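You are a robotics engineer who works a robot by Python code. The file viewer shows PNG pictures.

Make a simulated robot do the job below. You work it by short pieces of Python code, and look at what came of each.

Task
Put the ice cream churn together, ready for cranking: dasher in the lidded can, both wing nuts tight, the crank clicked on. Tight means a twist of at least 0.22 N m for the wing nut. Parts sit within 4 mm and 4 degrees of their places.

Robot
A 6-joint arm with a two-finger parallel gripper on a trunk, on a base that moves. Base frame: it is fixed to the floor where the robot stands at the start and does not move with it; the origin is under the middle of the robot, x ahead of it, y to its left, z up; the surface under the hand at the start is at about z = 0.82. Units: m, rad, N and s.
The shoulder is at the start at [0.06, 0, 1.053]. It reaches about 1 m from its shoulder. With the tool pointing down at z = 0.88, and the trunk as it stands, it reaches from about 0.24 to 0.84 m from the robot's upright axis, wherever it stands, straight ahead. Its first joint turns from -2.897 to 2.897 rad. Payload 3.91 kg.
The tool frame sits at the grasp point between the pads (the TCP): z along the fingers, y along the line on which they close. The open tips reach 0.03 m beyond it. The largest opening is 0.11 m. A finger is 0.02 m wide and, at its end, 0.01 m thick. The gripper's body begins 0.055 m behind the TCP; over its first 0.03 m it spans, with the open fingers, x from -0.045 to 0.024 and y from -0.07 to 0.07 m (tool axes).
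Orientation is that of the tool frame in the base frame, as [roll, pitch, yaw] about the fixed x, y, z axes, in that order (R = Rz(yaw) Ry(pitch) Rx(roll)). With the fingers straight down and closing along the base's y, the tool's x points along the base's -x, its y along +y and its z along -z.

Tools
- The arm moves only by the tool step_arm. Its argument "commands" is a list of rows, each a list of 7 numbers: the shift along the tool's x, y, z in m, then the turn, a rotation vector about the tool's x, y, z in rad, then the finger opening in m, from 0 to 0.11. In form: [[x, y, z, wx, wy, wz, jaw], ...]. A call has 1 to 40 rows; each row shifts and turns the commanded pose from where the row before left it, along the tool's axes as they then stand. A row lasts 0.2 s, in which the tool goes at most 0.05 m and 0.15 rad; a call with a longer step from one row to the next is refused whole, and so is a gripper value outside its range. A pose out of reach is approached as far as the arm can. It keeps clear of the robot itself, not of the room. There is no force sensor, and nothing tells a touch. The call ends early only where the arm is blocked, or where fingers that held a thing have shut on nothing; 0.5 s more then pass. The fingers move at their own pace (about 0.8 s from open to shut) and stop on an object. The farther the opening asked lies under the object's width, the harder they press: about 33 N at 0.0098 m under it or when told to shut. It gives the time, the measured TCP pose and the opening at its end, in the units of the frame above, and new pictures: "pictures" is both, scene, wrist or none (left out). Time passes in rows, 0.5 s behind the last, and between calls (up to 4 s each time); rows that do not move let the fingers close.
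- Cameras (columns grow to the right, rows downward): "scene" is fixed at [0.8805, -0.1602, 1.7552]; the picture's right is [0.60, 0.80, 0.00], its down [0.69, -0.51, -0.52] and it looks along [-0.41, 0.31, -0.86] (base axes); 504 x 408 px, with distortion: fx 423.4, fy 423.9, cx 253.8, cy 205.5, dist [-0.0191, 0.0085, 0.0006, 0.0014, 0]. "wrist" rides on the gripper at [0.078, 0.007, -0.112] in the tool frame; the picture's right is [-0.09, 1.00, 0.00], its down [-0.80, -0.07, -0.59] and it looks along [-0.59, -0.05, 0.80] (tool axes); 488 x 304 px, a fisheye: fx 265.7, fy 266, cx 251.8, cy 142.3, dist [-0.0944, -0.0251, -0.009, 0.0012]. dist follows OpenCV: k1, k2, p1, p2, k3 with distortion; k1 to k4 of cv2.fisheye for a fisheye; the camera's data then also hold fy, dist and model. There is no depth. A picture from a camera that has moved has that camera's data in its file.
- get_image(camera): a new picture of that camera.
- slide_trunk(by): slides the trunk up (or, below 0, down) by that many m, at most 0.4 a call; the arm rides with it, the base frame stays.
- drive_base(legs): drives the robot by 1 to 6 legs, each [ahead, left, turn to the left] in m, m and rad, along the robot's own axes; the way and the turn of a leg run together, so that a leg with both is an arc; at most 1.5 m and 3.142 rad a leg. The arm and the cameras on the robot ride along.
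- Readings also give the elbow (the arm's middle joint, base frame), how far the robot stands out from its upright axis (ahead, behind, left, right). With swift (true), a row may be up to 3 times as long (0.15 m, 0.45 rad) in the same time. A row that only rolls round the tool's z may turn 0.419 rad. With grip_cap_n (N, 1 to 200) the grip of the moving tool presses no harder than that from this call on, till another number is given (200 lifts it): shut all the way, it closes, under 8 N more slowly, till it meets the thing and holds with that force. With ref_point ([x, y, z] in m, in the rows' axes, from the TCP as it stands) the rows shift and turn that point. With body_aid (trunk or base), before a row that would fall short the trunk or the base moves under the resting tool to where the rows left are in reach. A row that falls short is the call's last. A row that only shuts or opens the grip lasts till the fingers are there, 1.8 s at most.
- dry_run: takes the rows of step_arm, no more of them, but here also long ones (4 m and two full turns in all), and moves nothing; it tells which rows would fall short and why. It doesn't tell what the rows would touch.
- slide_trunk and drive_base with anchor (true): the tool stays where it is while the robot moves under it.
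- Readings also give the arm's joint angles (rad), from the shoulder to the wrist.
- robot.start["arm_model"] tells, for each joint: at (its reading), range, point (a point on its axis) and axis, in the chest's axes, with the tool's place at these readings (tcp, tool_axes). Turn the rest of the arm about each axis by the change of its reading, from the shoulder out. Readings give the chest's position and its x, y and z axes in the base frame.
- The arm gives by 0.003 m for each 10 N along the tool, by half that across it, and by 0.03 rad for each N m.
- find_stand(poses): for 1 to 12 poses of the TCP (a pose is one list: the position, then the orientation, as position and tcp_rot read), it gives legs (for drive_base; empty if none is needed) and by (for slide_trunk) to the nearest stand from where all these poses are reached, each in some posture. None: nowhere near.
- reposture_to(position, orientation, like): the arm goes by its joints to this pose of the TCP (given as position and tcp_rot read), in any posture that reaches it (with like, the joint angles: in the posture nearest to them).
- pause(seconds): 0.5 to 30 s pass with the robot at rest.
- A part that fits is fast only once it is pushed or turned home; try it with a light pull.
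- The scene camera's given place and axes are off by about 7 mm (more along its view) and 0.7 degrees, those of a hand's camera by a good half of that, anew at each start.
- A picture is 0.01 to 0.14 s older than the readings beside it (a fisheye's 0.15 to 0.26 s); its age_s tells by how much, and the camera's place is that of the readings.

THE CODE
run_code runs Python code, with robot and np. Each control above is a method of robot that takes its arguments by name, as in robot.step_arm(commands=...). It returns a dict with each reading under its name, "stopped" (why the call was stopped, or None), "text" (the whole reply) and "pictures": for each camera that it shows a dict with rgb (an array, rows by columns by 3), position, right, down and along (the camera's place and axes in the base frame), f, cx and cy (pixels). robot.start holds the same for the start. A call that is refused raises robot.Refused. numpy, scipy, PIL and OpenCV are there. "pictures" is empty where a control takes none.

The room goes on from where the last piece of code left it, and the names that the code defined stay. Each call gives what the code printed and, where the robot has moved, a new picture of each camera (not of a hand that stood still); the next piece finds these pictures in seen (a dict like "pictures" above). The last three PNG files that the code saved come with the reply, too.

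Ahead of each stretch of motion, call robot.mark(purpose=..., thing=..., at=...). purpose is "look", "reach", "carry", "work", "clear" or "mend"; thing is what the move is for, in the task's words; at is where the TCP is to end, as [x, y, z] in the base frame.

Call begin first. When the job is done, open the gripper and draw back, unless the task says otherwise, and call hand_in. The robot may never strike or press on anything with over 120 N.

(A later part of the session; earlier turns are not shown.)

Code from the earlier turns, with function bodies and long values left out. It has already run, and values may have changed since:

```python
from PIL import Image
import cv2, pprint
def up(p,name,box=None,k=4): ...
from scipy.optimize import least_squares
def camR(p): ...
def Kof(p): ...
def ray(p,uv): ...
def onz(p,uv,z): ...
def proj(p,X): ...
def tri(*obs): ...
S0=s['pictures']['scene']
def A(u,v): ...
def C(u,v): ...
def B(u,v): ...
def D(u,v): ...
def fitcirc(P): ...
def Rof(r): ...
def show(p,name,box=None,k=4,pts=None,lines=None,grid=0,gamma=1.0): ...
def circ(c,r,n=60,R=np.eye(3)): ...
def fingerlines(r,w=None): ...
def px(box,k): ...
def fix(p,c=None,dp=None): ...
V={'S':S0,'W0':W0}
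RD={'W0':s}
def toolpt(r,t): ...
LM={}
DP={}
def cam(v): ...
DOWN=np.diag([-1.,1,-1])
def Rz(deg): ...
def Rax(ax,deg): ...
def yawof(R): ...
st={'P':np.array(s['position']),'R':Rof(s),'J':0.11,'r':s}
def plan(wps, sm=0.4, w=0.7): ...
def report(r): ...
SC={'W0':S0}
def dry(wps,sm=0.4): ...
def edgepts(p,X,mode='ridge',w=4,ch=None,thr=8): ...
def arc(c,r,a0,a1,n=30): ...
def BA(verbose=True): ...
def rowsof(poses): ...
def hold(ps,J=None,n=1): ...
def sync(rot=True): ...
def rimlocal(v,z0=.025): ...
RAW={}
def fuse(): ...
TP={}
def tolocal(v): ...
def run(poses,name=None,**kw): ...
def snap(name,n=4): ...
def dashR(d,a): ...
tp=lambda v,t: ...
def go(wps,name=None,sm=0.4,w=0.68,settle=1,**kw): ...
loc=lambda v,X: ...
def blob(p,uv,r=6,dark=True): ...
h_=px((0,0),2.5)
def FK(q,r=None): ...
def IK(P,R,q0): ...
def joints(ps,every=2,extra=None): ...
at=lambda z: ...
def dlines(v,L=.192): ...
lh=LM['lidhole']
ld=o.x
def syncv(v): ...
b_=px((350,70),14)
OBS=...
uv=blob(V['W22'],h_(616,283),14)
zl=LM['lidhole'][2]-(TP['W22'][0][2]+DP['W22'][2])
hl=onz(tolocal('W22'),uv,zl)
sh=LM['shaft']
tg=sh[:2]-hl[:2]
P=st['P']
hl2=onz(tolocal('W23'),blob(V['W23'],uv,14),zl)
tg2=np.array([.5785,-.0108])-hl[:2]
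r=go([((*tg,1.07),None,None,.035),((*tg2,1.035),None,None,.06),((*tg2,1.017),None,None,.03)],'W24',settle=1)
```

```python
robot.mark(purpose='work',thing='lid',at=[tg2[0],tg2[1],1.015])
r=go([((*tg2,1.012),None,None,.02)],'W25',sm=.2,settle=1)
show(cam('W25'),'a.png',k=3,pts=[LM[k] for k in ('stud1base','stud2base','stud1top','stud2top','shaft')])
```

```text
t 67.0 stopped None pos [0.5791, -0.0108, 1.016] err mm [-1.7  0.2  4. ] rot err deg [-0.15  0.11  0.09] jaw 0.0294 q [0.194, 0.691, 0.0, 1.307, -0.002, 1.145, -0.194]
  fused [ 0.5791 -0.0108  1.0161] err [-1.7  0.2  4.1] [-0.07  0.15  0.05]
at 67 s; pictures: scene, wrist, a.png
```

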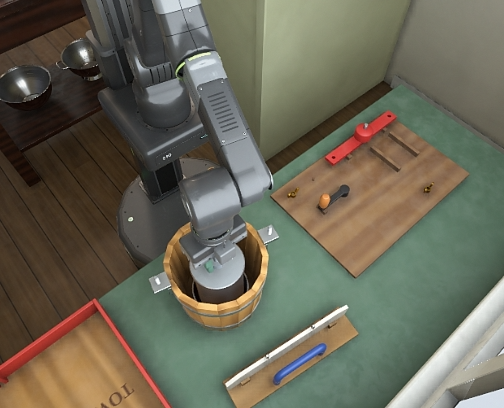

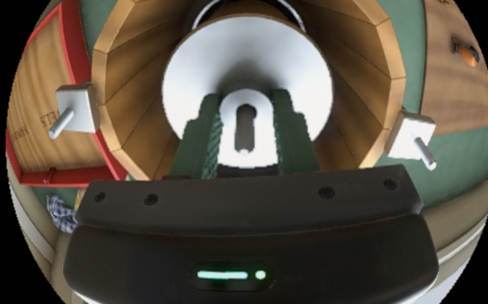

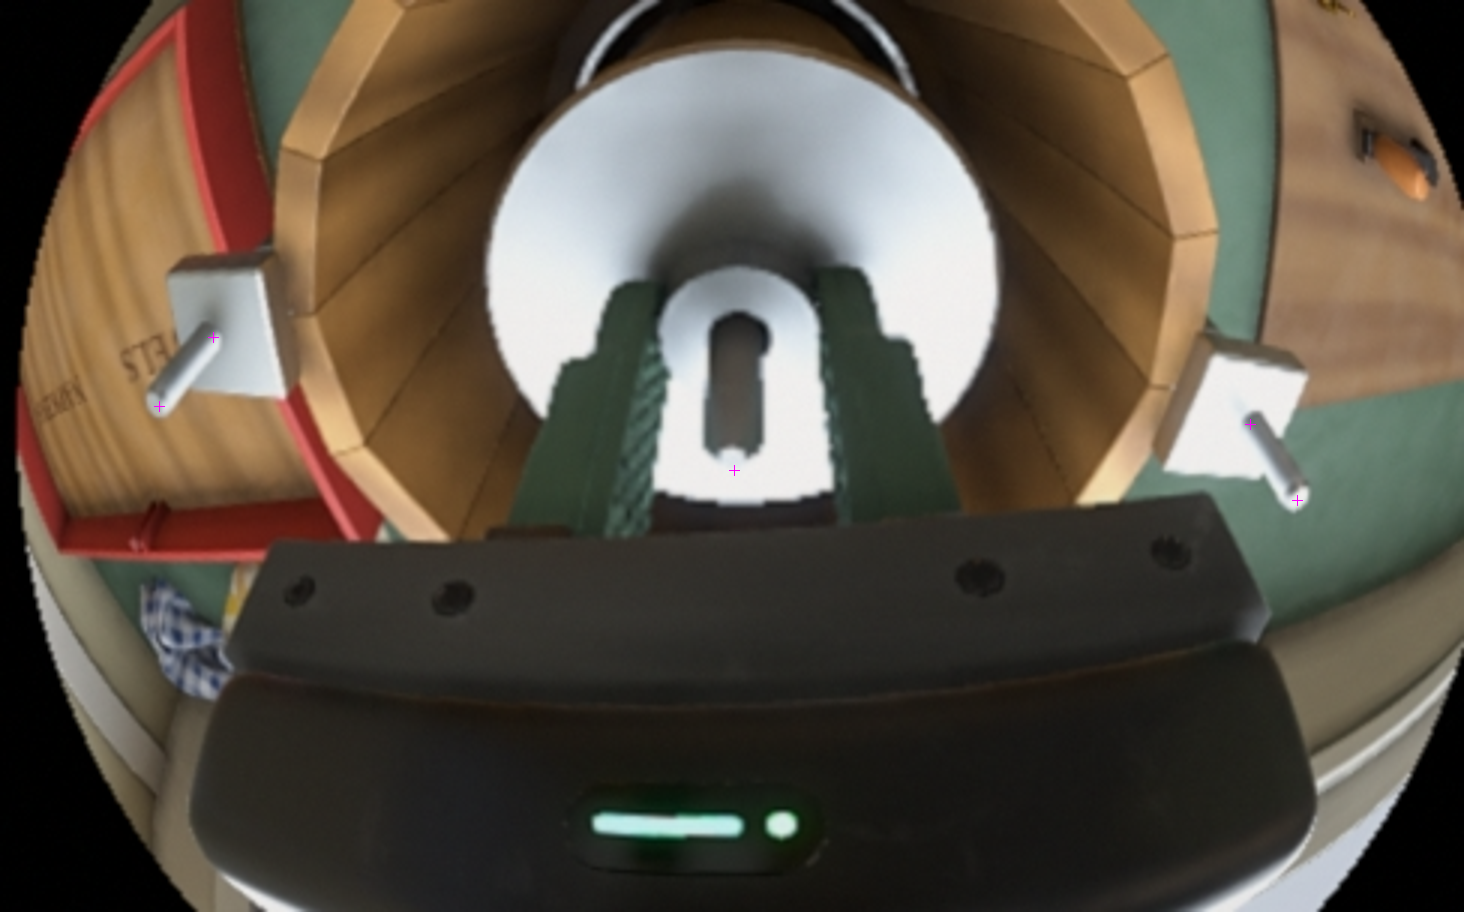

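```python
robot.mark(purpose='clear',thing='lid',at=[.578,-.005,1.09])
ps=hold([(st['P']+[0,0,.0045],st['R'],0.)],.06,1)
r=run(ps)
gc=(LM['hole1']+LM['hole2'])/2; d=LM['hole2']-LM['hole1']; gy=np.degrees(np.arctan2(-d[0],d[1])); print(gc,gy,LM['spig'])
if r['gripper_width']>.05:
    robot.mark(purpose='reach',thing='gear frame',at=[gc[0],gc[1],.885])
    P=st['P']
    r=go([((P[0],P[1],1.085),None,None,.12),((.55,.13,1.11),None,.07,.2),((gc[0]+.005,gc[1]-.03,1.01),Rz(gy)@DOWN,.075,.22),((gc[0],gc[1],.95),None,None,.12)],'W26',settle=2)
    snap('W26')
    show(cam('W26'),'a.png',k=3,pts=[LM[k] for k in ('hole1','hole2','spig','nut1','hub','knob','knot','nut2')],grid=20)
    show(fix(SC['W26']),'b.png',(160,200,280,320),8,lines=[circ((.5785,-.0108,.985),.0536)],pts=[LM['shaft']])
```

```text
t 68.0 stopped None pos [0.5786, -0.0109, 1.016] err mm [-2.2  0.1 -0.5] rot err deg [ 0.49 -0.11  0.15] jaw 0.0602 q [0.197, 0.686, 0.0, 1.311, 0.007, 1.143, -0.202]
[0.4513 0.5535 0.8514] 3.7018136193652156 [0.4505 0.5536 0.8969]
t 73.3 stopped None pos [0.4514, 0.5551, 0.9501] err mm [0.1 1.6 0.1] rot err deg [ 0.04 -0.17 -0.23] jaw 0.0743 q [-0.908, 0.796, 0.0, 1.333, 0.0, 1.009, 0.848]
  fused [0.4515 0.5544 0.9502] err [0.2 0.9 0.2] [ 0.04 -0.13 -0.24]
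at 73 s; pictures: scene, wrist, a.png, b.png
```

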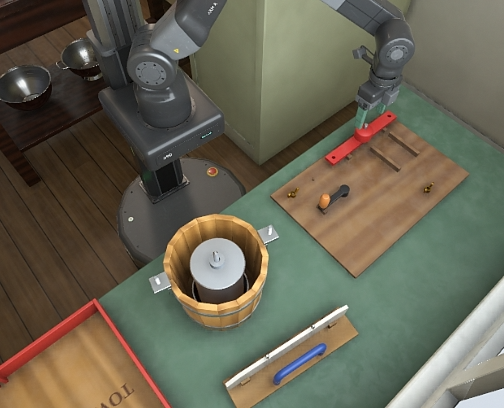

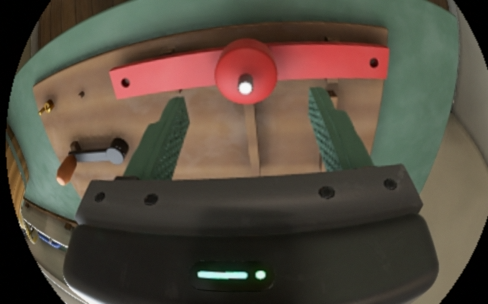

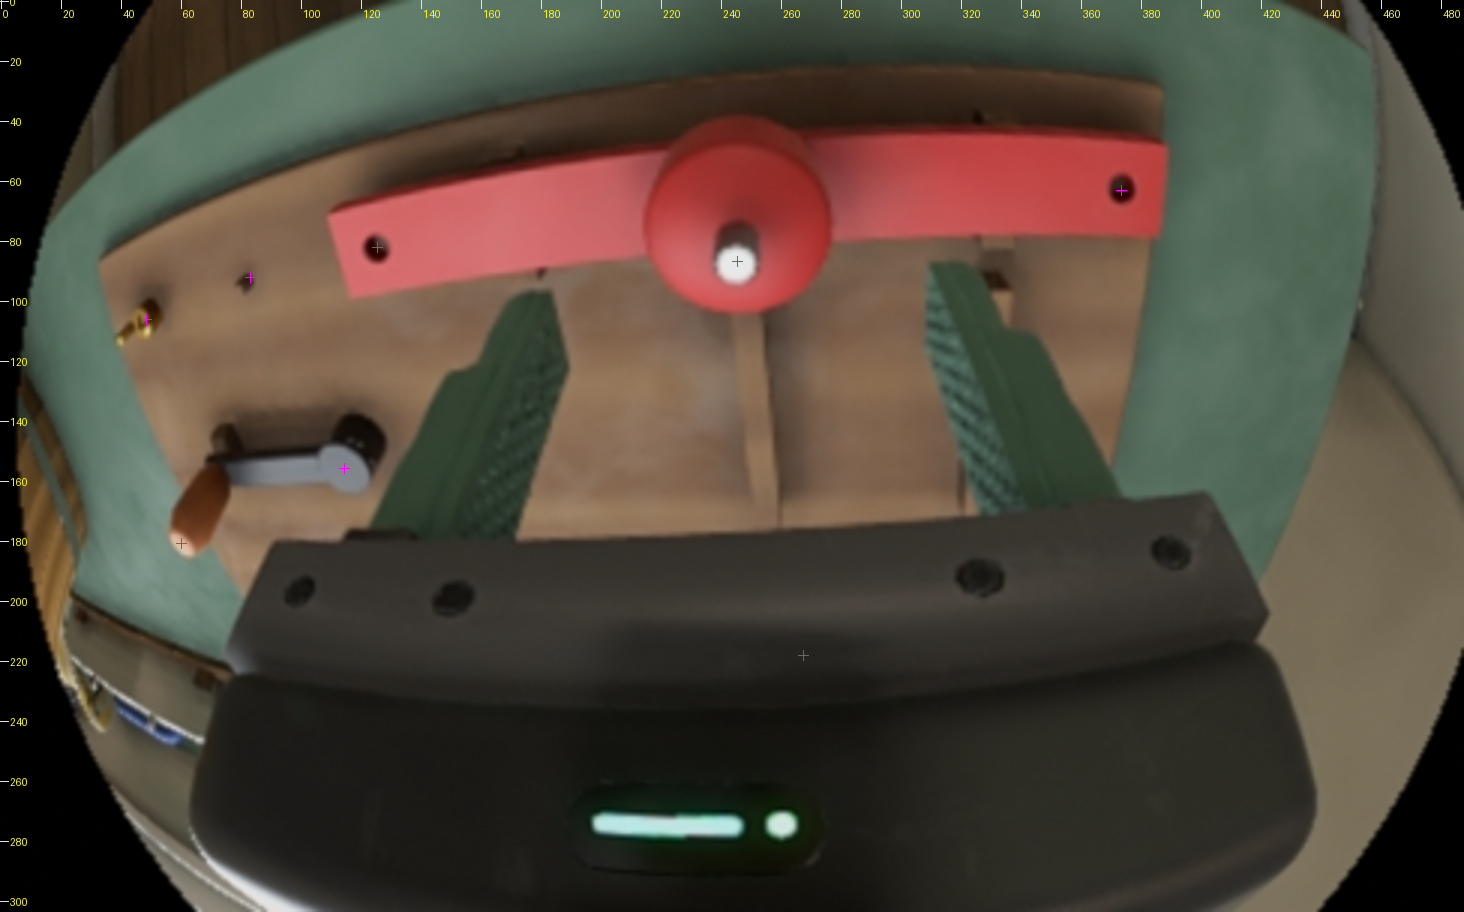

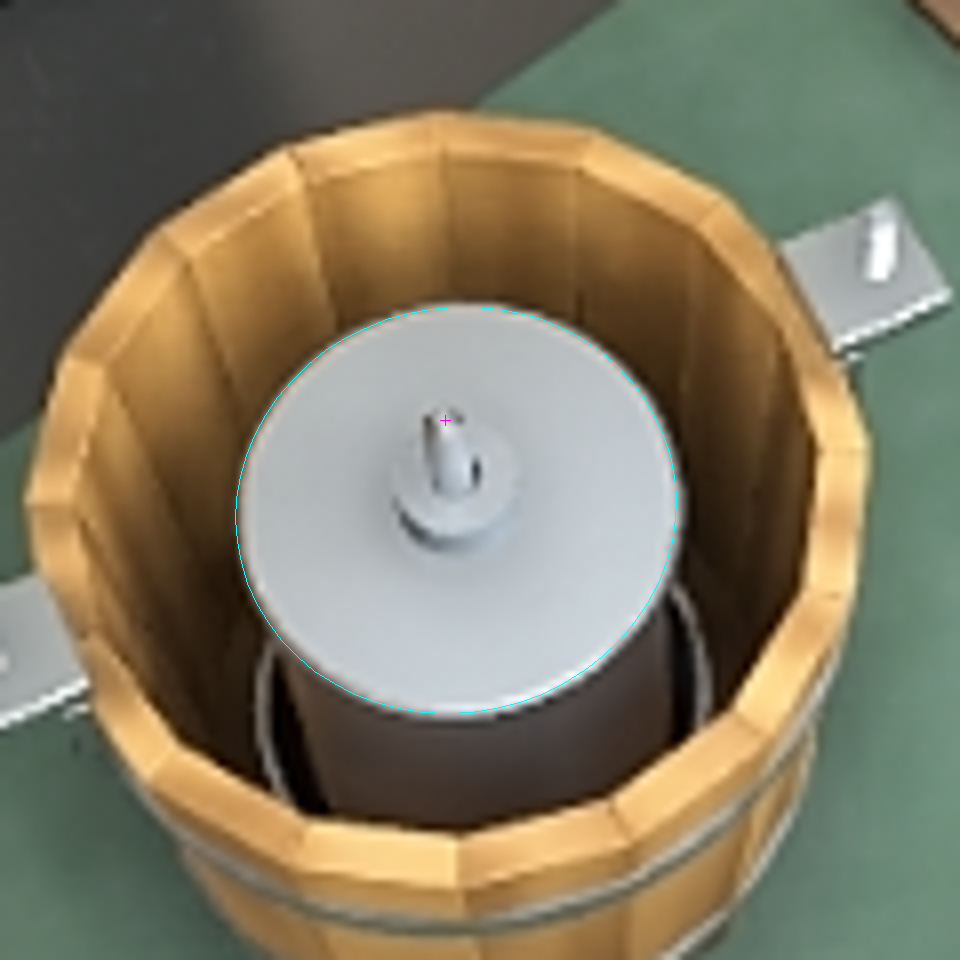

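```python
t_=px((0,0),3)
OBS+=[('hole1','W26',blob(V['W26'],t_(376,248),7),.3),('hole2','W26',blob(V['W26'],t_(1121,189),7),.3),('spig','W26',blob(V['W26'],t_(737,264),9,False),.4),('hub','W26',t_(344,468),.7),('knot','W26',t_(246,281),.8),('nut1','W26',t_(143,324),.8),
('stud2top','W23',t_(303,236),.6),('stud1top','W23',t_(1175,312),.6),('boardc','W23',t_(1198,344),.7)]
BA(['hole','spig','hub','nut','stud','knob'])
gc=(LM['hole1']+LM['hole2'])/2; d=LM['hole2']-LM['hole1']; gy=np.degrees(np.arctan2(-d[0],d[1])); print(gc,gy,np.linalg.norm(d))
def barlines(c,yaw,th=.008):
    R=Rz(yaw);L=[]
    for z in(0,-th):
        cs=np.array([(-.017,-.13),(-.017,.13),(.017,.13),(.017,-.13),(-.017,-.13)])
        L.append(np.array([c+R@np.r_[a+(b-a)*t,z] for a,b in zip(cs[:-1],cs[1:]) for t in np.linspace(0,1,15)]))
    return L+[circ(c,.025),circ(c+[0,0,.024],.025),circ(c+[0,0,.034],.005),circ(c+[0,0,.046],.005),circ(c+R@[0,.1157,0],.0045),circ(c-R@[0,.1157,0],.0045)]
show(cam('W13'),'a.png',(70,0,190,185),6,lines=barlines(gc,gy))
show(cam('W26'),'b.png',(90,20,410,120),5,lines=barlines(gc,gy))
show(cam('W26'),'c.png',(30,85,150,195),9,grid=10,gamma=.7)
```

```text
cal {'s': array([0.001 , 0.0064, 0.0037, 0.0047, 0.0144, 0.0006]), 'w': array([ 0.0026,  0.0008,  0.0011, -0.0075,  0.0068, -0.0092])} 
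sd [0.0018 0.0021 0.0016 0.0025 0.002  0.0018 0.0005 0.0004 0.0006 0.0021 0.0018 0.0012] cost 60.24432369096861 619
canrim [0.6598 0.3459 0.9781 0.0506] [0.0005 0.0005 0.0008 0.0002]
can2 [0.6488 0.3025 0.9779 0.0501] [0.0005 0.0006 0.0008 0.0002]
can3 [ 0.5784 -0.0108  0.9833  0.0497] [0.0005 0.0005 0.0009 0.0002]
ring [ 0.577  -0.0112  0.8546  0.0608] [0.001  0.0006 0.0022 0.0006]
hole1 [0.4587 0.4378 0.8519] [0.0006 0.0007 0.001 ]
hole2 [0.4431 0.6687 0.8519] [0.0007 0.0008 0.001 ]
hub [0.5501 0.3934 0.8499] [0.0009 0.0009 0.0013]
knob [0.5552 0.314  0.8964] [0.0019 0.0023 0.0047]
nut1 [0.4779 0.2837 0.8386] [0.0009 0.0009 0.0016]
nut2 [0.6744 0.5762 0.8396] [0.001  0.001  0.0017]
spig [0.4509 0.5533 0.8974] [0.0005 0.0006 0.0008]
stud1base [0.5981 0.1031 1.0091] [0.0005 0.0004 0.0007]
stud1top [0.5982 0.1031 1.0351] [0.0005 0.0004 0.0006]
stud2base [ 0.5572 -0.1247  1.0091] [0.0006 0.0007 0.0007]
stud2top [ 0.5573 -0.1247  1.0348] [0.0006 0.0007 0.0007]
DP {'W0': array([ 0.1,  0.4,  0.4, -0.1, -0.8,  1. ]), 'W1': array([-0.1,  1.3,  0.1,  0.3,  0.2,  1. ]), 'W2': array([-0.1, -0.3, -0.2, -0.5,  0.1, -0.2]), 'W3': array([-1.3, -1. ,  0.9, -0.5,  0.9, -0.3]), 'W7': array([ 0. ,  0.2, -0.3,  0. ,  0. ,  0.4]), 'W10': array([ 0.2,  0.1, -0.1,  0.7, -0.8, -0. ]), 'W11': array([-0. , -0.7, -0.6, -0.9, -0.3,  0.4]), 'W12': array([ 0.2,  0.1, -0. ,  0. , -0.2, -0. ]), 'W13': array([ 0.3, -0.2,  0.6, -0.1,  0.1, -0.7]), 'W14': array([ 0. ,  0.2, -0.2,  0.2, -0. , -0.4]), 'W16': array([ 0.1,  0.2,  0. ,  0.4, -0.1,  0.2]), 'W18': array([-0.5, -0.7, -0.1, -0. ,  0.1, -0.6]), 'W19': array([ 0.5,  0.4,  0.1, -0. , -0.5,  0.9]), 'W20': array([ 0.5,  0.2, -0. , -0.3, -0.4, -0.4]), 'W21': array([ 0. , -0.2,  0.2, -0.2, -0.1,  0.1]), 'W22': array([-0.6, -0.1, -0.4, -0.1,  0.8, -0.1]),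 'W23': array([-0. , -0.1, -0.2, -0.1,  0. , -0.2]), 'W26': array([-0. ,  0.1, -0.3,  0.6,  0.1, -0.2])}
big: [('p1a', 'S', array([1.7, 0.3])), ('dfa', 'W0', array([ 1.3, -0.1])), ('boardc', 'W20', array([-1.2, -0.3])), ('known', 'W0', array([ 0.9, -1.2])), ('known', 'W0', array([-1.5, -0.2])), ('known', 'W0', array([-1.2, -0.4])), ('known', 'W11', array([-2. , -0.3]))]
[0.4509 0.5532 0.8519] 3.869902405348621 0.23147889250321943
at 73 s; pictures: a.png, b.png, c.png
```

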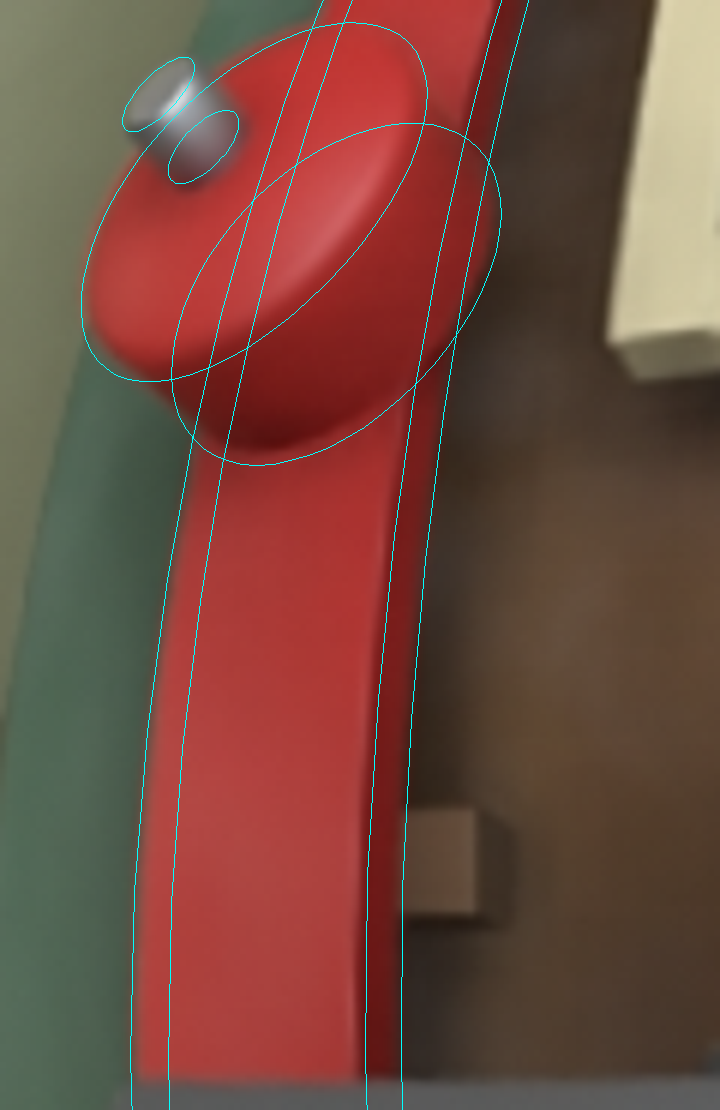

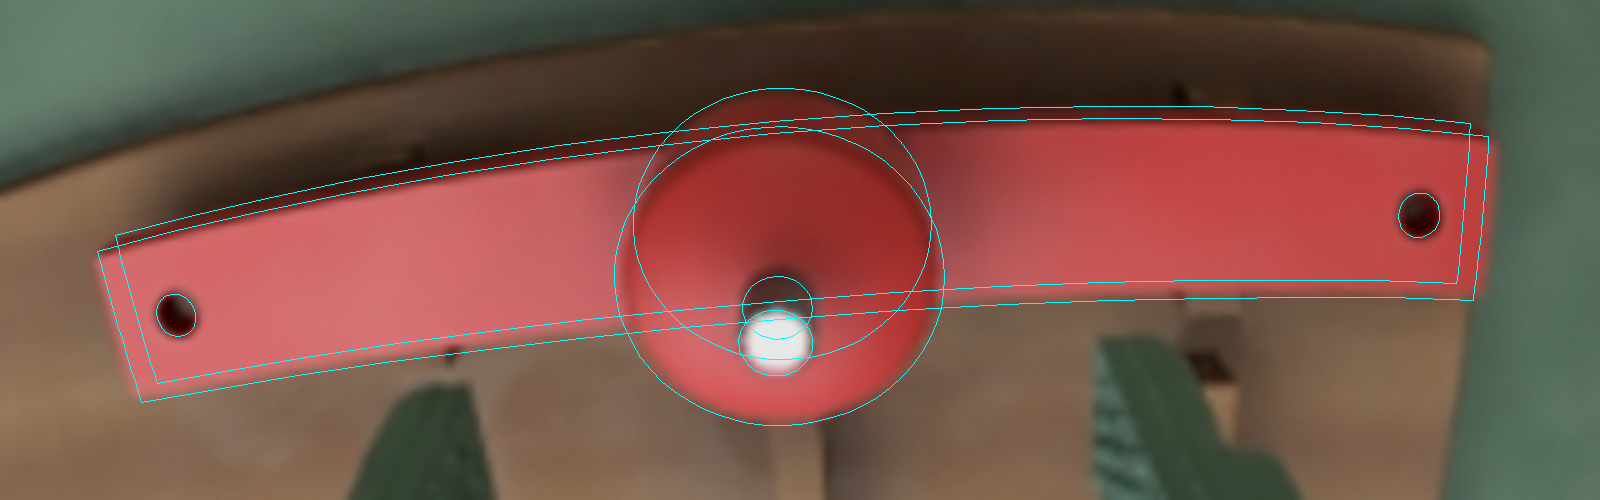

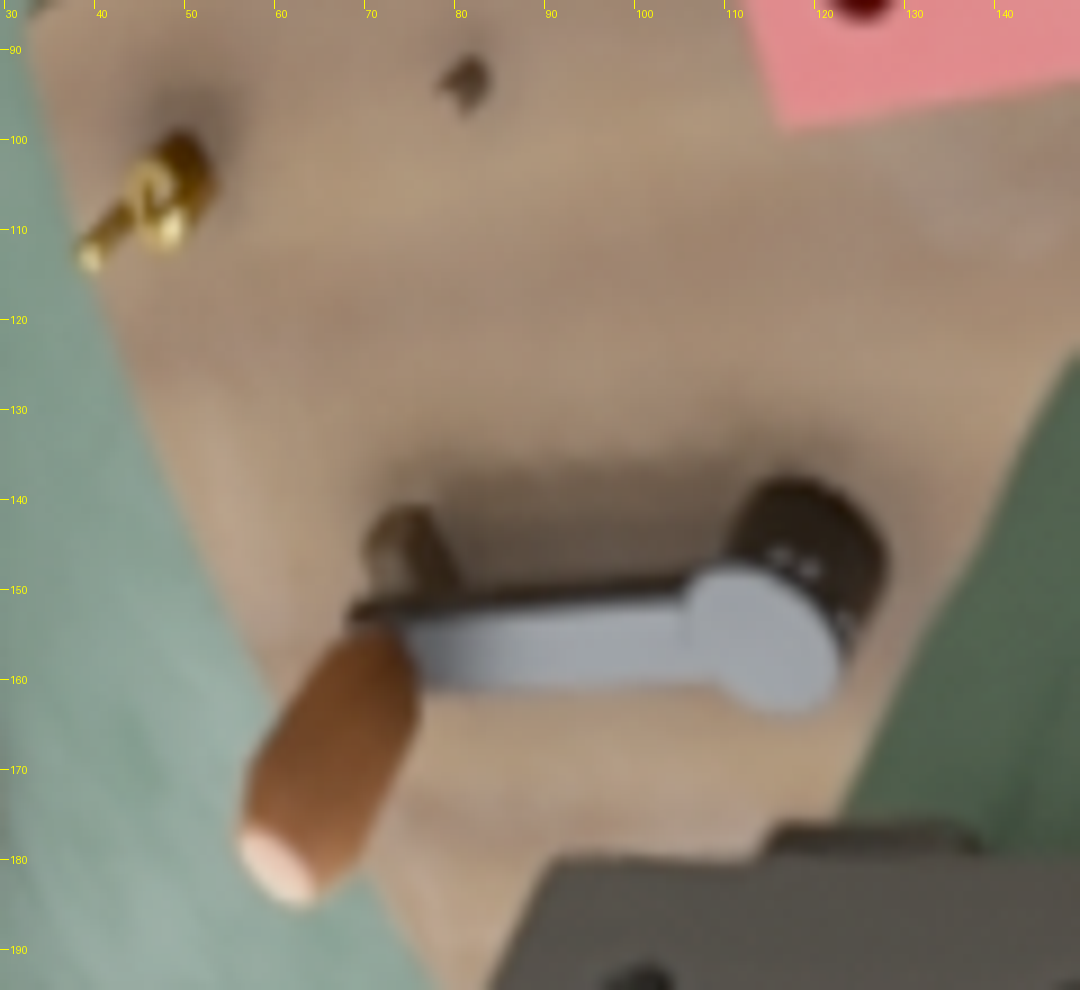

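```python
st['P']=st['P']+[0,.0007,0]
r=go([((gc[0],gc[1],.885),Rz(gy)@DOWN,.064,.07)],'W27',settle=0)
if not r['stopped']:
    r=run(hold([],0.0,2),'W28'); snap('W28')
    show(cam('W28'),'a.png',k=3,lines=barlines(gc,gy))
```

```text
t 75.0 stopped None pos [0.451, 0.5522, 0.8852] err mm [ 0.1 -1.   0.2] rot err deg [-0.1   0.11  0.12] jaw 0.0641 q [-0.906, 0.897, 0.0, 1.367, -0.002, 0.88, 0.84]
  fused [0.4514 0.5527 0.8856] err [ 0.5 -0.6  0.6] [-0.13  0.08  0.08]
t 76.2 stopped None pos [0.451, 0.552, 0.8855] err mm [ 0.1 -1.2  0.5] rot err deg [ 0.16 -0.16  0.06] jaw 0.0475 q [-0.906, 0.894, 0.0, 1.372, 0.0, 0.869, 0.838]
  fused [0.4509 0.5521 0.8858] err [ 0.  -1.2  0.8] [ 0.17 -0.21  0.07]
at 76 s; pictures: scene, wrist, a.png
```

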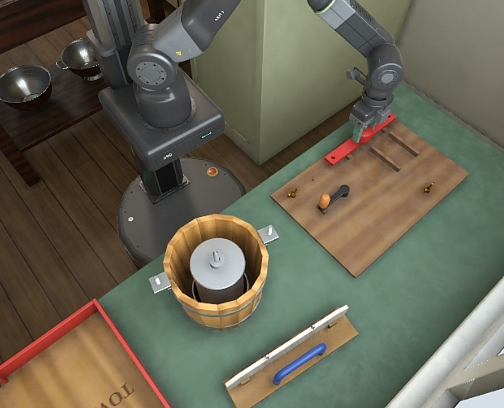

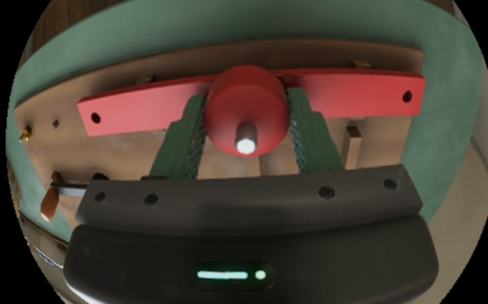

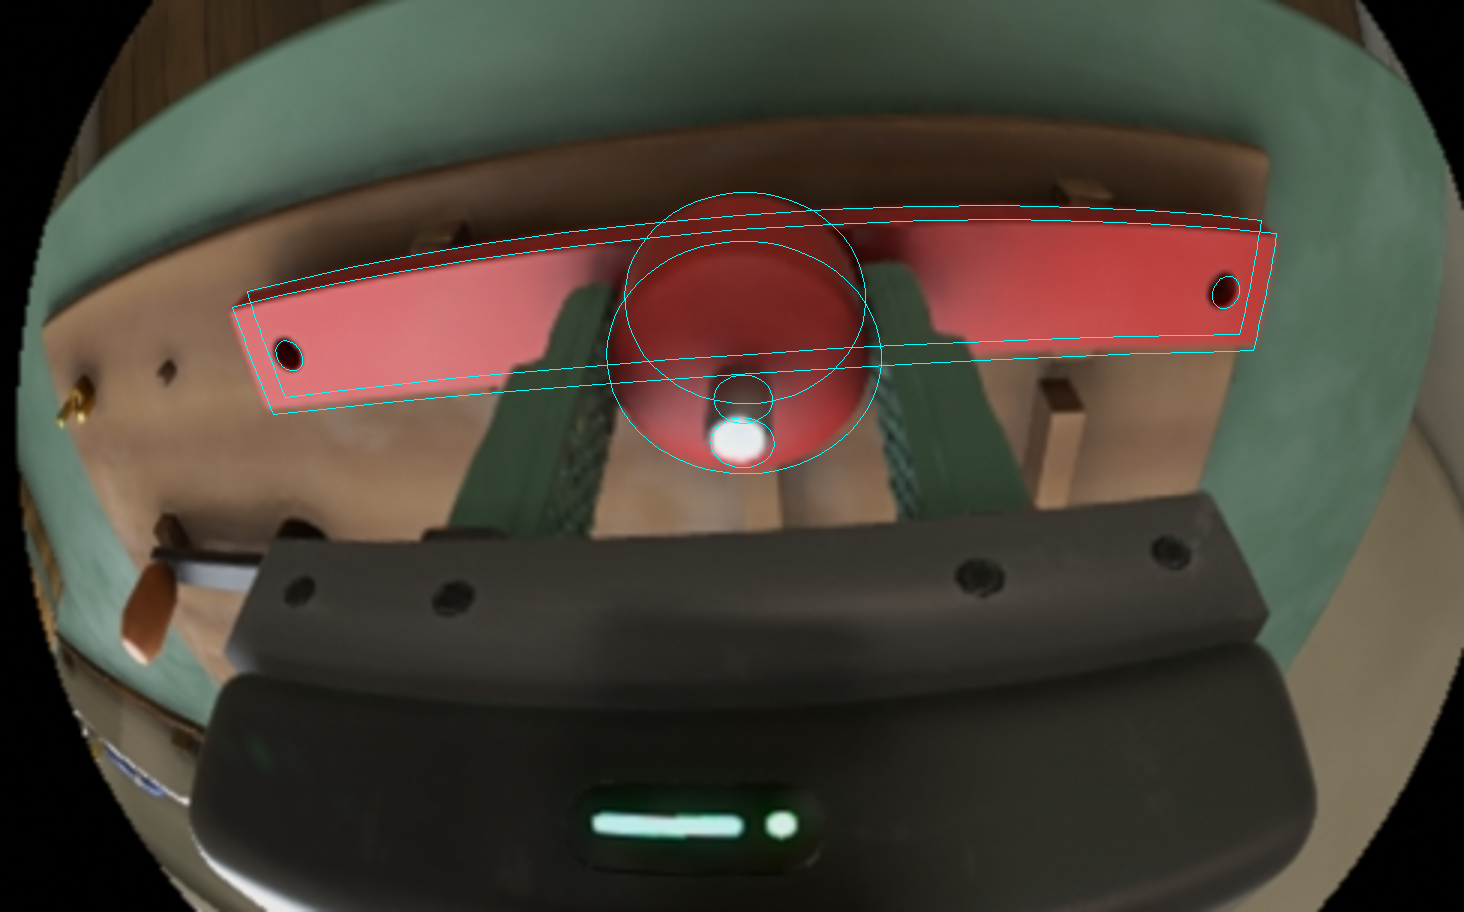

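```python
def barlocal(v):
    p=tolocal(v); u=[blob(V[v],t_(288,355),8),blob(V[v],t_(1222,291),8)]
    f=lambda z:np.linalg.norm(np.diff(onz(p,u,z),axis=0))-.2315
    z=least_squares(lambda z:f(z[0]),[-.034]).x[0]; H=onz(p,u,z)
    sp=onz(p,blob(V[v],t_(738,439),13,False),z+.0455)
    d=H[1]-H[0]; return H.mean(0),np.degrees(np.arctan2(-d[0],d[1])),sp,u
bl=barlocal('W28');print(bl)
sc=(LM['stud1top']+LM['stud2top'])/2; d=LM['stud1top']-LM['stud2top']; sy=np.degrees(np.arctan2(-d[0],d[1])); print(sc,sy)
Rg=Rz(sy-bl[1])@DOWN; tg=(sc-Rz(sy-bl[1])@bl[0])[:2]
robot.mark(purpose='carry',thing='gear frame',at=[tg[0],tg[1],1.051])
P=st['P']
r=go([(P+[0,0,.05],None,None,.1),((.48,.42,1.09),Rz(0)@DOWN,None,.18),((.51,.3,1.13),Rz(-3)@DOWN,None,.18),((tg[0]-.005,tg[1]+.03,1.135),Rg,None,.18),((*tg,1.115),Rg,None,.08)],'W29',settle=2,sm=.6)
snap('W29')
print(barlocal('W29'))
show(cam('W29'),'a.png',k=3,pts=[LM[k] for k in ('stud1base','stud2base','stud1top','stud2top','shaft')])
```

```text
(array([-0.0003, -0.0002, -0.0346]), np.float64(0.009951531964196285), array([0.0003, 0.0004, 0.0109]), [(np.float64(95.32372837257708), np.float64(117.70159576774641)), (np.float64(406.97806220205933), np.float64(96.34086419331007))])
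[ 0.5778 -0.0108  1.035 ] -10.197424791751063
t 82.5 stopped None pos [0.5767, -0.0119, 1.1139] err mm [-1.4 -1.3 -1.1] rot err deg [ 0.08  0.28 -0.2 ] jaw 0.0475 q [0.199, 0.583, 0.0, 1.18, -0.002, 1.379, -0.016]
  fused [ 0.577  -0.0117  1.1144] err [-1.1 -1.1 -0.6] [ 0.04  0.23 -0.17]
(array([-0.0001,  0.    , -0.0346]), np.float64(0.005002951567017064), array([0.0013, 0.0004, 0.0109]), [(np.float64(95.62422875290021), np.float64(117.84933357811389)), (np.float64(407.16204949389555), np.float64(96.59167536104552))])
at 83 s; pictures: scene, wrist, a.png
```

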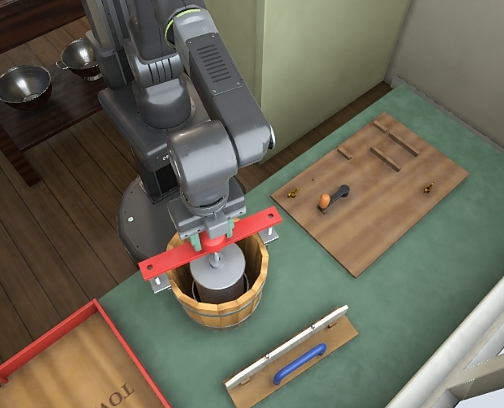

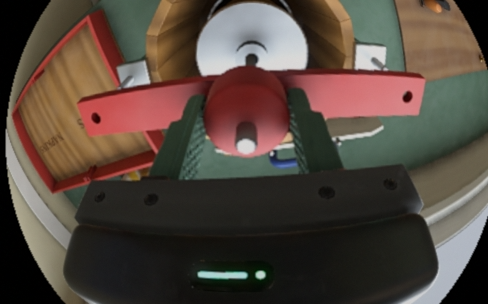

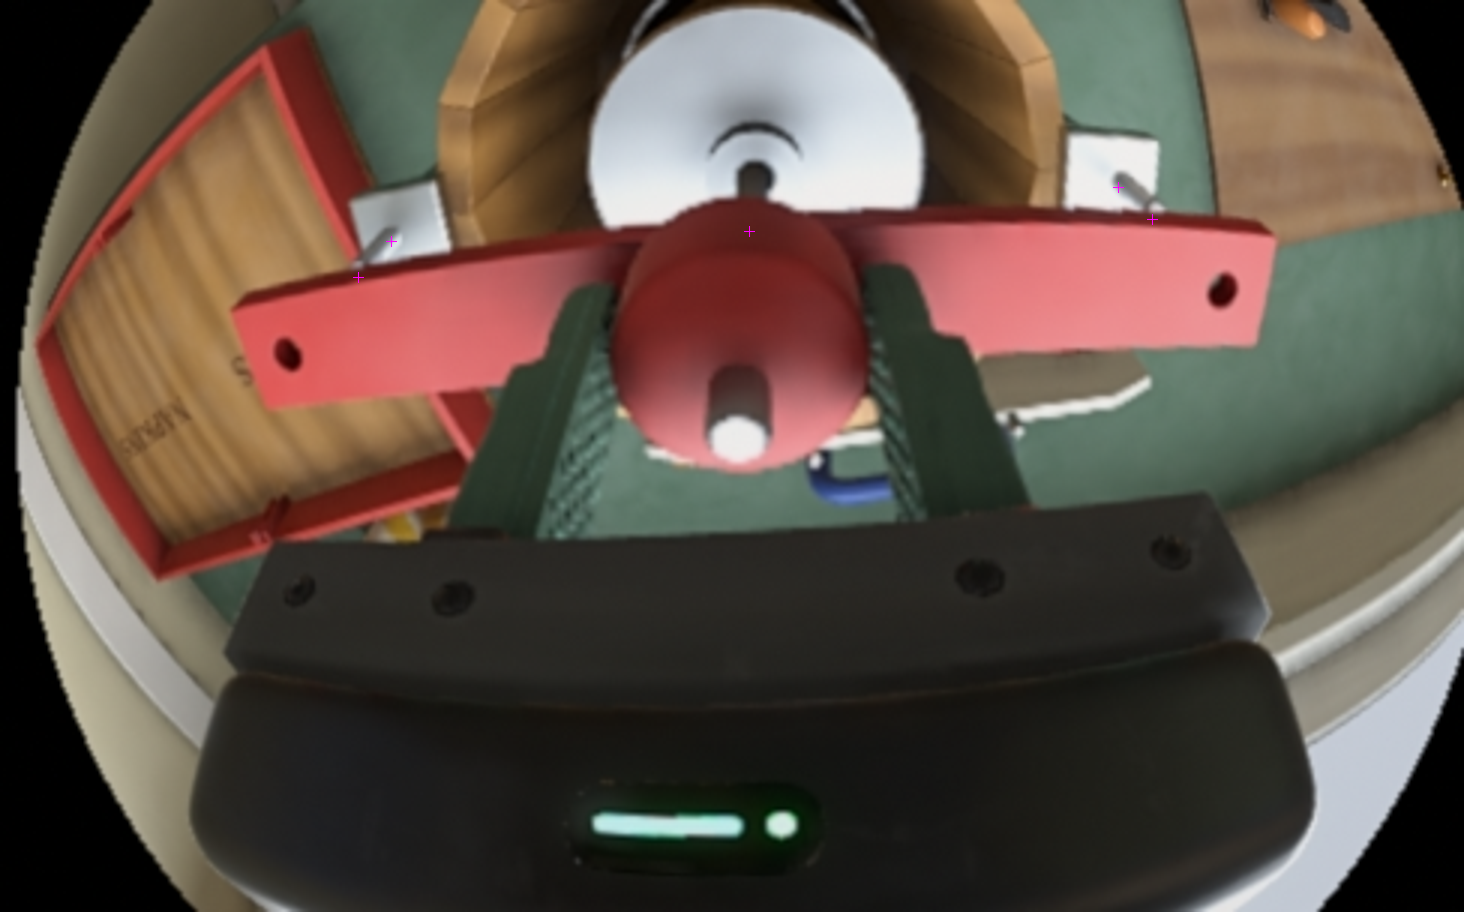

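```python
def studlines(i):
    b=LM['stud%dbase'%i];t=LM['stud%dtop'%i];R=Rz(sy);c=(b+t)/2;b=np.r_[c[:2],1.0091];t=np.r_[c[:2],1.035]
    return [circ(b,.003,20),circ(t,.003,20),b+np.array([(-.016,-.014,0),(-.016,.014,0),(.016,.014,0),(.016,-.014,0),(-.016,-.014,0)])@R.T]
def around(p,X,h=30,k=10,name='t.png',**kw):
    u,v=proj(p,X);return show(p,name,(int(u)-h,int(v)-h,int(u)+h,int(v)+h),k,**kw)
def tile(ims,name,n=None):
    n=n or len(ims); ims=[np.array(i) for i in ims]
    while len(ims)%n: ims.append(ims[0]*0)
    Image.fromarray(np.vstack([np.hstack(ims[i:i+n]) for i in range(0,len(ims),n)])).save(name)
import os
tile([around(cam(v),LM['stud%dbase'%i],25,10,lines=studlines(i),grid=10) for i in(2,1) for v in('W10','W23','W29')],'a.png',3); os.remove('t.png')
p=cam('W29'); e=edgepts(p,arc((.5785,-.0108,.985),.0536,75,285,24),'down',w=5)
for z in(.984,.985,.986):print(z,fitcirc(onz(p,e,z)))
p=fix(SC['W26']); e=edgepts(p,arc((.5785,-.0108,.985),.0536,0,350,36),'down',w=3)
for z in(.984,.985,.986):print(z,fitcirc(onz(p,e,z)))
```

```text
0.984 (array([ 0.5777, -0.0087]), np.float64(0.0536916707692872), np.float64(0.00013985058067762107))
0.985 (array([ 0.5774, -0.0086]), np.float64(0.053469791194579765), np.float64(0.00013927265142119253))
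0.986 (array([ 0.5771, -0.0085]), np.float64(0.05324791161987176), np.float64(0.00013869472216477456))
0.984 (array([ 0.5785, -0.0098]), np.float64(0.05409528111915427), np.float64(0.00039446877366247667))
0.985 (array([ 0.5789, -0.01  ]), np.float64(0.054024544673929205), np.float64(0.0003939529556793939))
0.986 (array([ 0.5793, -0.0102]), np.float64(0.053953808228708315), np.float64(0.0003934371376963108))
at 83 s; pictures: a.png
```

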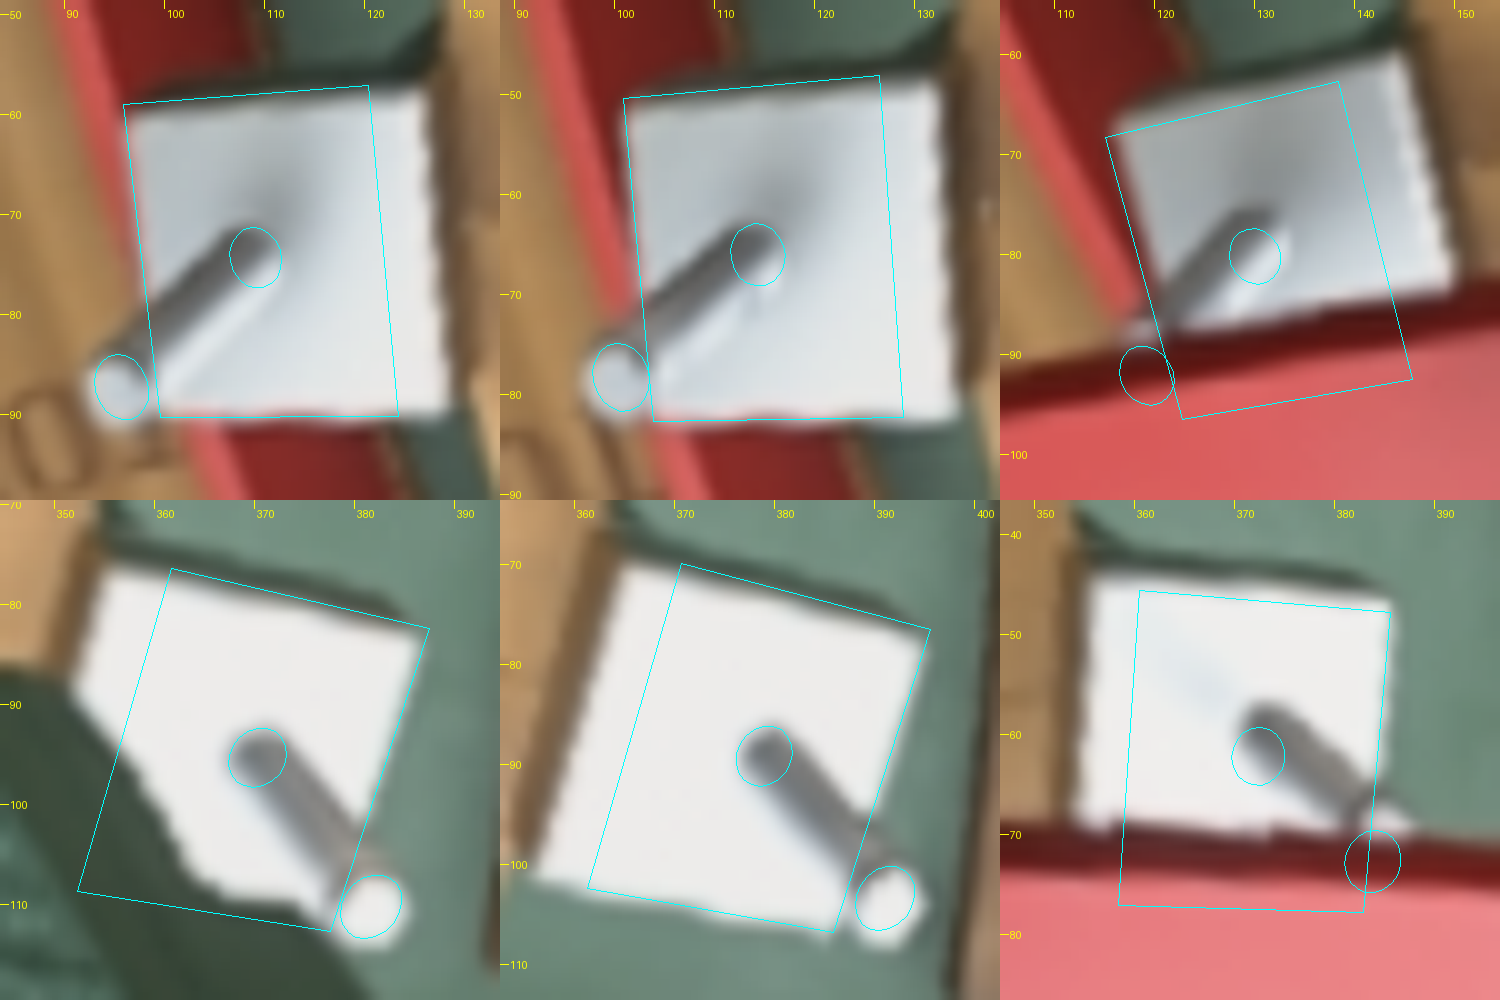

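```python
def shift(a,b,box):
    f=lambda p:cv2.cvtColor(p['rgb'],cv2.COLOR_RGB2GRAY).astype(np.float32)
    x0,y0,x1,y1=box; W=np.array([[1,0,x0],[0,1,y0]],np.float32)
    c,W=cv2.findTransformECC(f(a)[y0:y1,x0:x1].copy(),f(b),W,cv2.MOTION_TRANSLATION,(3,100,1e-6),None,1)
    return W[:,2]-[x0,y0],c
for v in('W10','W19','W26','W29'): print(v,shift(S0,SC[v],(185,306,250,330)))
print(shift(S0,SC['W26'],(255,222,282,246)),shift(S0,SC['W26'],(146,268,172,295)))
p=fix(SC['W29'])
Hs=[TP['W29'][0]+TP['W29'][1]@DOWN@np.array([-.0002,y,-.0346]) for y in(-.11575,.11575)]
for H in Hs:
    uv=blob(p,proj(p,H),3.5); print(uv,proj(p,H),(onz(p,uv,H[2])-H)*1000)
for k in('hole1','hole2'):
    uv=blob(S0,proj(cam('S'),LM[k]),3.2); print(k,(onz(cam('S'),uv,LM[k][2])-LM[k])*1000)
print(FK(RD['W29']['joint angles'])[0],RAW['W29'][0]-V['W29']['position'])
print(RD['W29']['text'])
show(p,'a.png',(130,195,290,305),8,pts=Hs+[LM['stud1top'],LM['stud2top']])
```

```text
W10 (array([-0.0005, -0.005 ]), 0.9995479869672297)
W19 (array([ 0.0007, -0.0021]), 0.9995758045917722)
W26 (array([ 0.001 , -0.0099]), 0.9995204473744888)
W29 (array([ 0.0041, -0.0053]), 0.9994050954762596)
(array([ 0.0083, -0.0636]), 0.9882792098403725) (array([-0.0438, -0.0012]), 0.9969491226165602)
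(np.float64(149.2029787430258), np.float64(266.55615499300666)) [149.7394 267.233 ] [-1.6238 -0.1135  0.    ]
(np.float64(270.4125086226719), np.float64(214.72779949413658)) [270.3676 215.0002] [-0.4026  0.4207  0.    ]
hole1 [0.4429 0.0134 0.    ]
hole2 [0.285  0.1655 0.    ]
[ 0.5758 -0.0147  1.1149] [0.0002 0.0003 0.0004]
time_s: 82.5
position: [0.5767, -0.0119, 1.1139]
tcp_rot: [3.141, -0.005, 2.96]
gripper_width: 0.0475
joint angles: [0.199, 0.583, 0.0, 1.18, -0.002, 1.379, -0.016]
elbow: [0.2523, 0.1184, 1.4397]
joints allow a turn about the tool's z of: [2.967, -2.967]
trunk travel left (down, up): [-0.468, 0.072]
robot x, y, heading: [0.0034, 0.1597, 0.0]
stands out: [0.632, 0.28, 0.28, 0.28]
chest position: [0.0013, 0.1568, 1.0516]
chest axes: [[1.0, 0.0, -0.0014], [0.0, 1.0, 0.0005], [0.0014, -0.0005, 1.0]]
at 83 s; pictures: a.png
```

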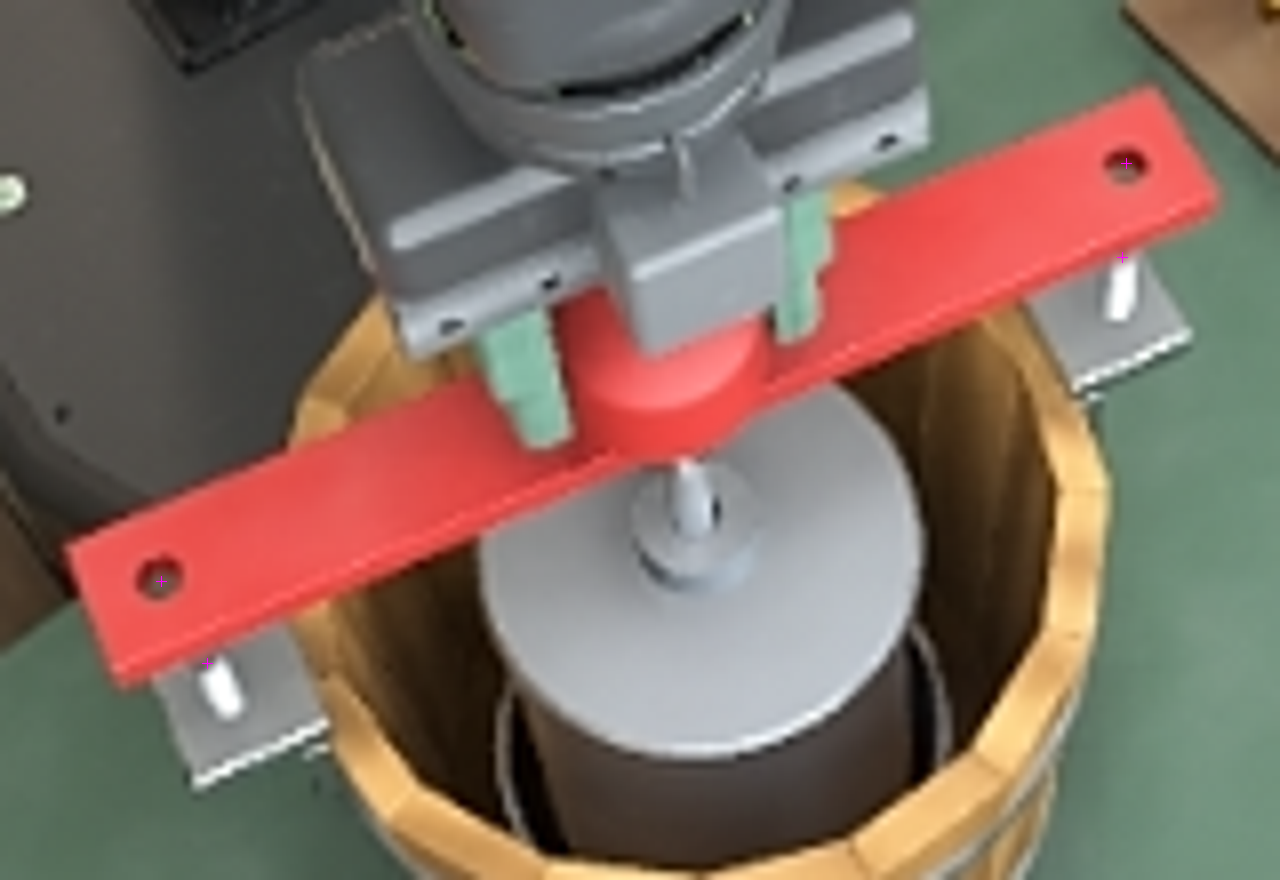

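```python
Rg2=Rz(.12)@Rax((0,1,0),-.12)@Rg
r=go([((tg[0]+.0002,tg[1]+.0002,1.083),Rg2,None,.05)],'W30',settle=2)
snap('W30')
def studlines(i,z=1.0091):
    b=LM['stud%dbase'%i];t=LM['stud%dtop'%i];R=Rz(sy+(0 if i==1 else 180));c=(b+t)/2;b=np.r_[c[:2],z];t=np.r_[c[:2],1.035]
    return [circ(b,.003,20),circ(t,.003,20),b+np.array([(-.0157,-.0205,0),(-.0157,.0138,0),(.0157,.0138,0),(.0157,-.0205,0),(-.0157,-.0205,0)])@R.T]
tile([around(cam(v),LM['stud%dbase'%i],25,10,lines=studlines(i),grid=10) for i in(2,1) for v in('W24','W29','W30')],'a.png',3); os.remove('t.png')
p=cam('W30'); e=edgepts(p,arc((.5785,-.0108,.985),.0536,95,245,24),'down',w=5)
for z in(.984,.985,.986):print(z,fitcirc(onz(p,e,z)))
p=fix(SC['W30'])
Hs=[TP['W30'][0]+TP['W30'][1]@DOWN@np.array([-.0002,y,-.0346]) for y in(-.11575,.11575)]
print(Hs)
tile([around(p,H,15,20,lines=[circ(H,.0042)]+studlines(i),grid=10) for H,i in zip(Hs,(2,1))],'b.png'); os.remove('t.png')
```

```text
t 84.4 stopped None pos [0.5775, -0.0118, 1.083] err mm [-0.8 -1.4  0. ] rot err deg [ 0.08  0.4  -0.32] jaw 0.0475 q [0.197, 0.611, 0.0, 1.23, 0.0, 1.302, -0.016]
  fused [ 0.5771 -0.0122  1.0831] err [-1.2 -1.8  0.1] [-0.    0.39 -0.32]
0.984 (array([ 0.5795, -0.0109]), np.float64(0.05378924732689886), np.float64(0.00012323033687138677))
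0.985 (array([ 0.5791, -0.0108]), np.float64(0.053533999436330325), np.float64(0.00012264556788681947))
0.986 (array([ 0.5787, -0.0107]), np.float64(0.05327875154575839), np.float64(0.0001220607989022508))
[array([ 0.5558, -0.126 ,  1.0486]), array([0.5977, 0.1017, 1.0484])]
at 84 s; pictures: scene, wrist, a.png, b.png
```

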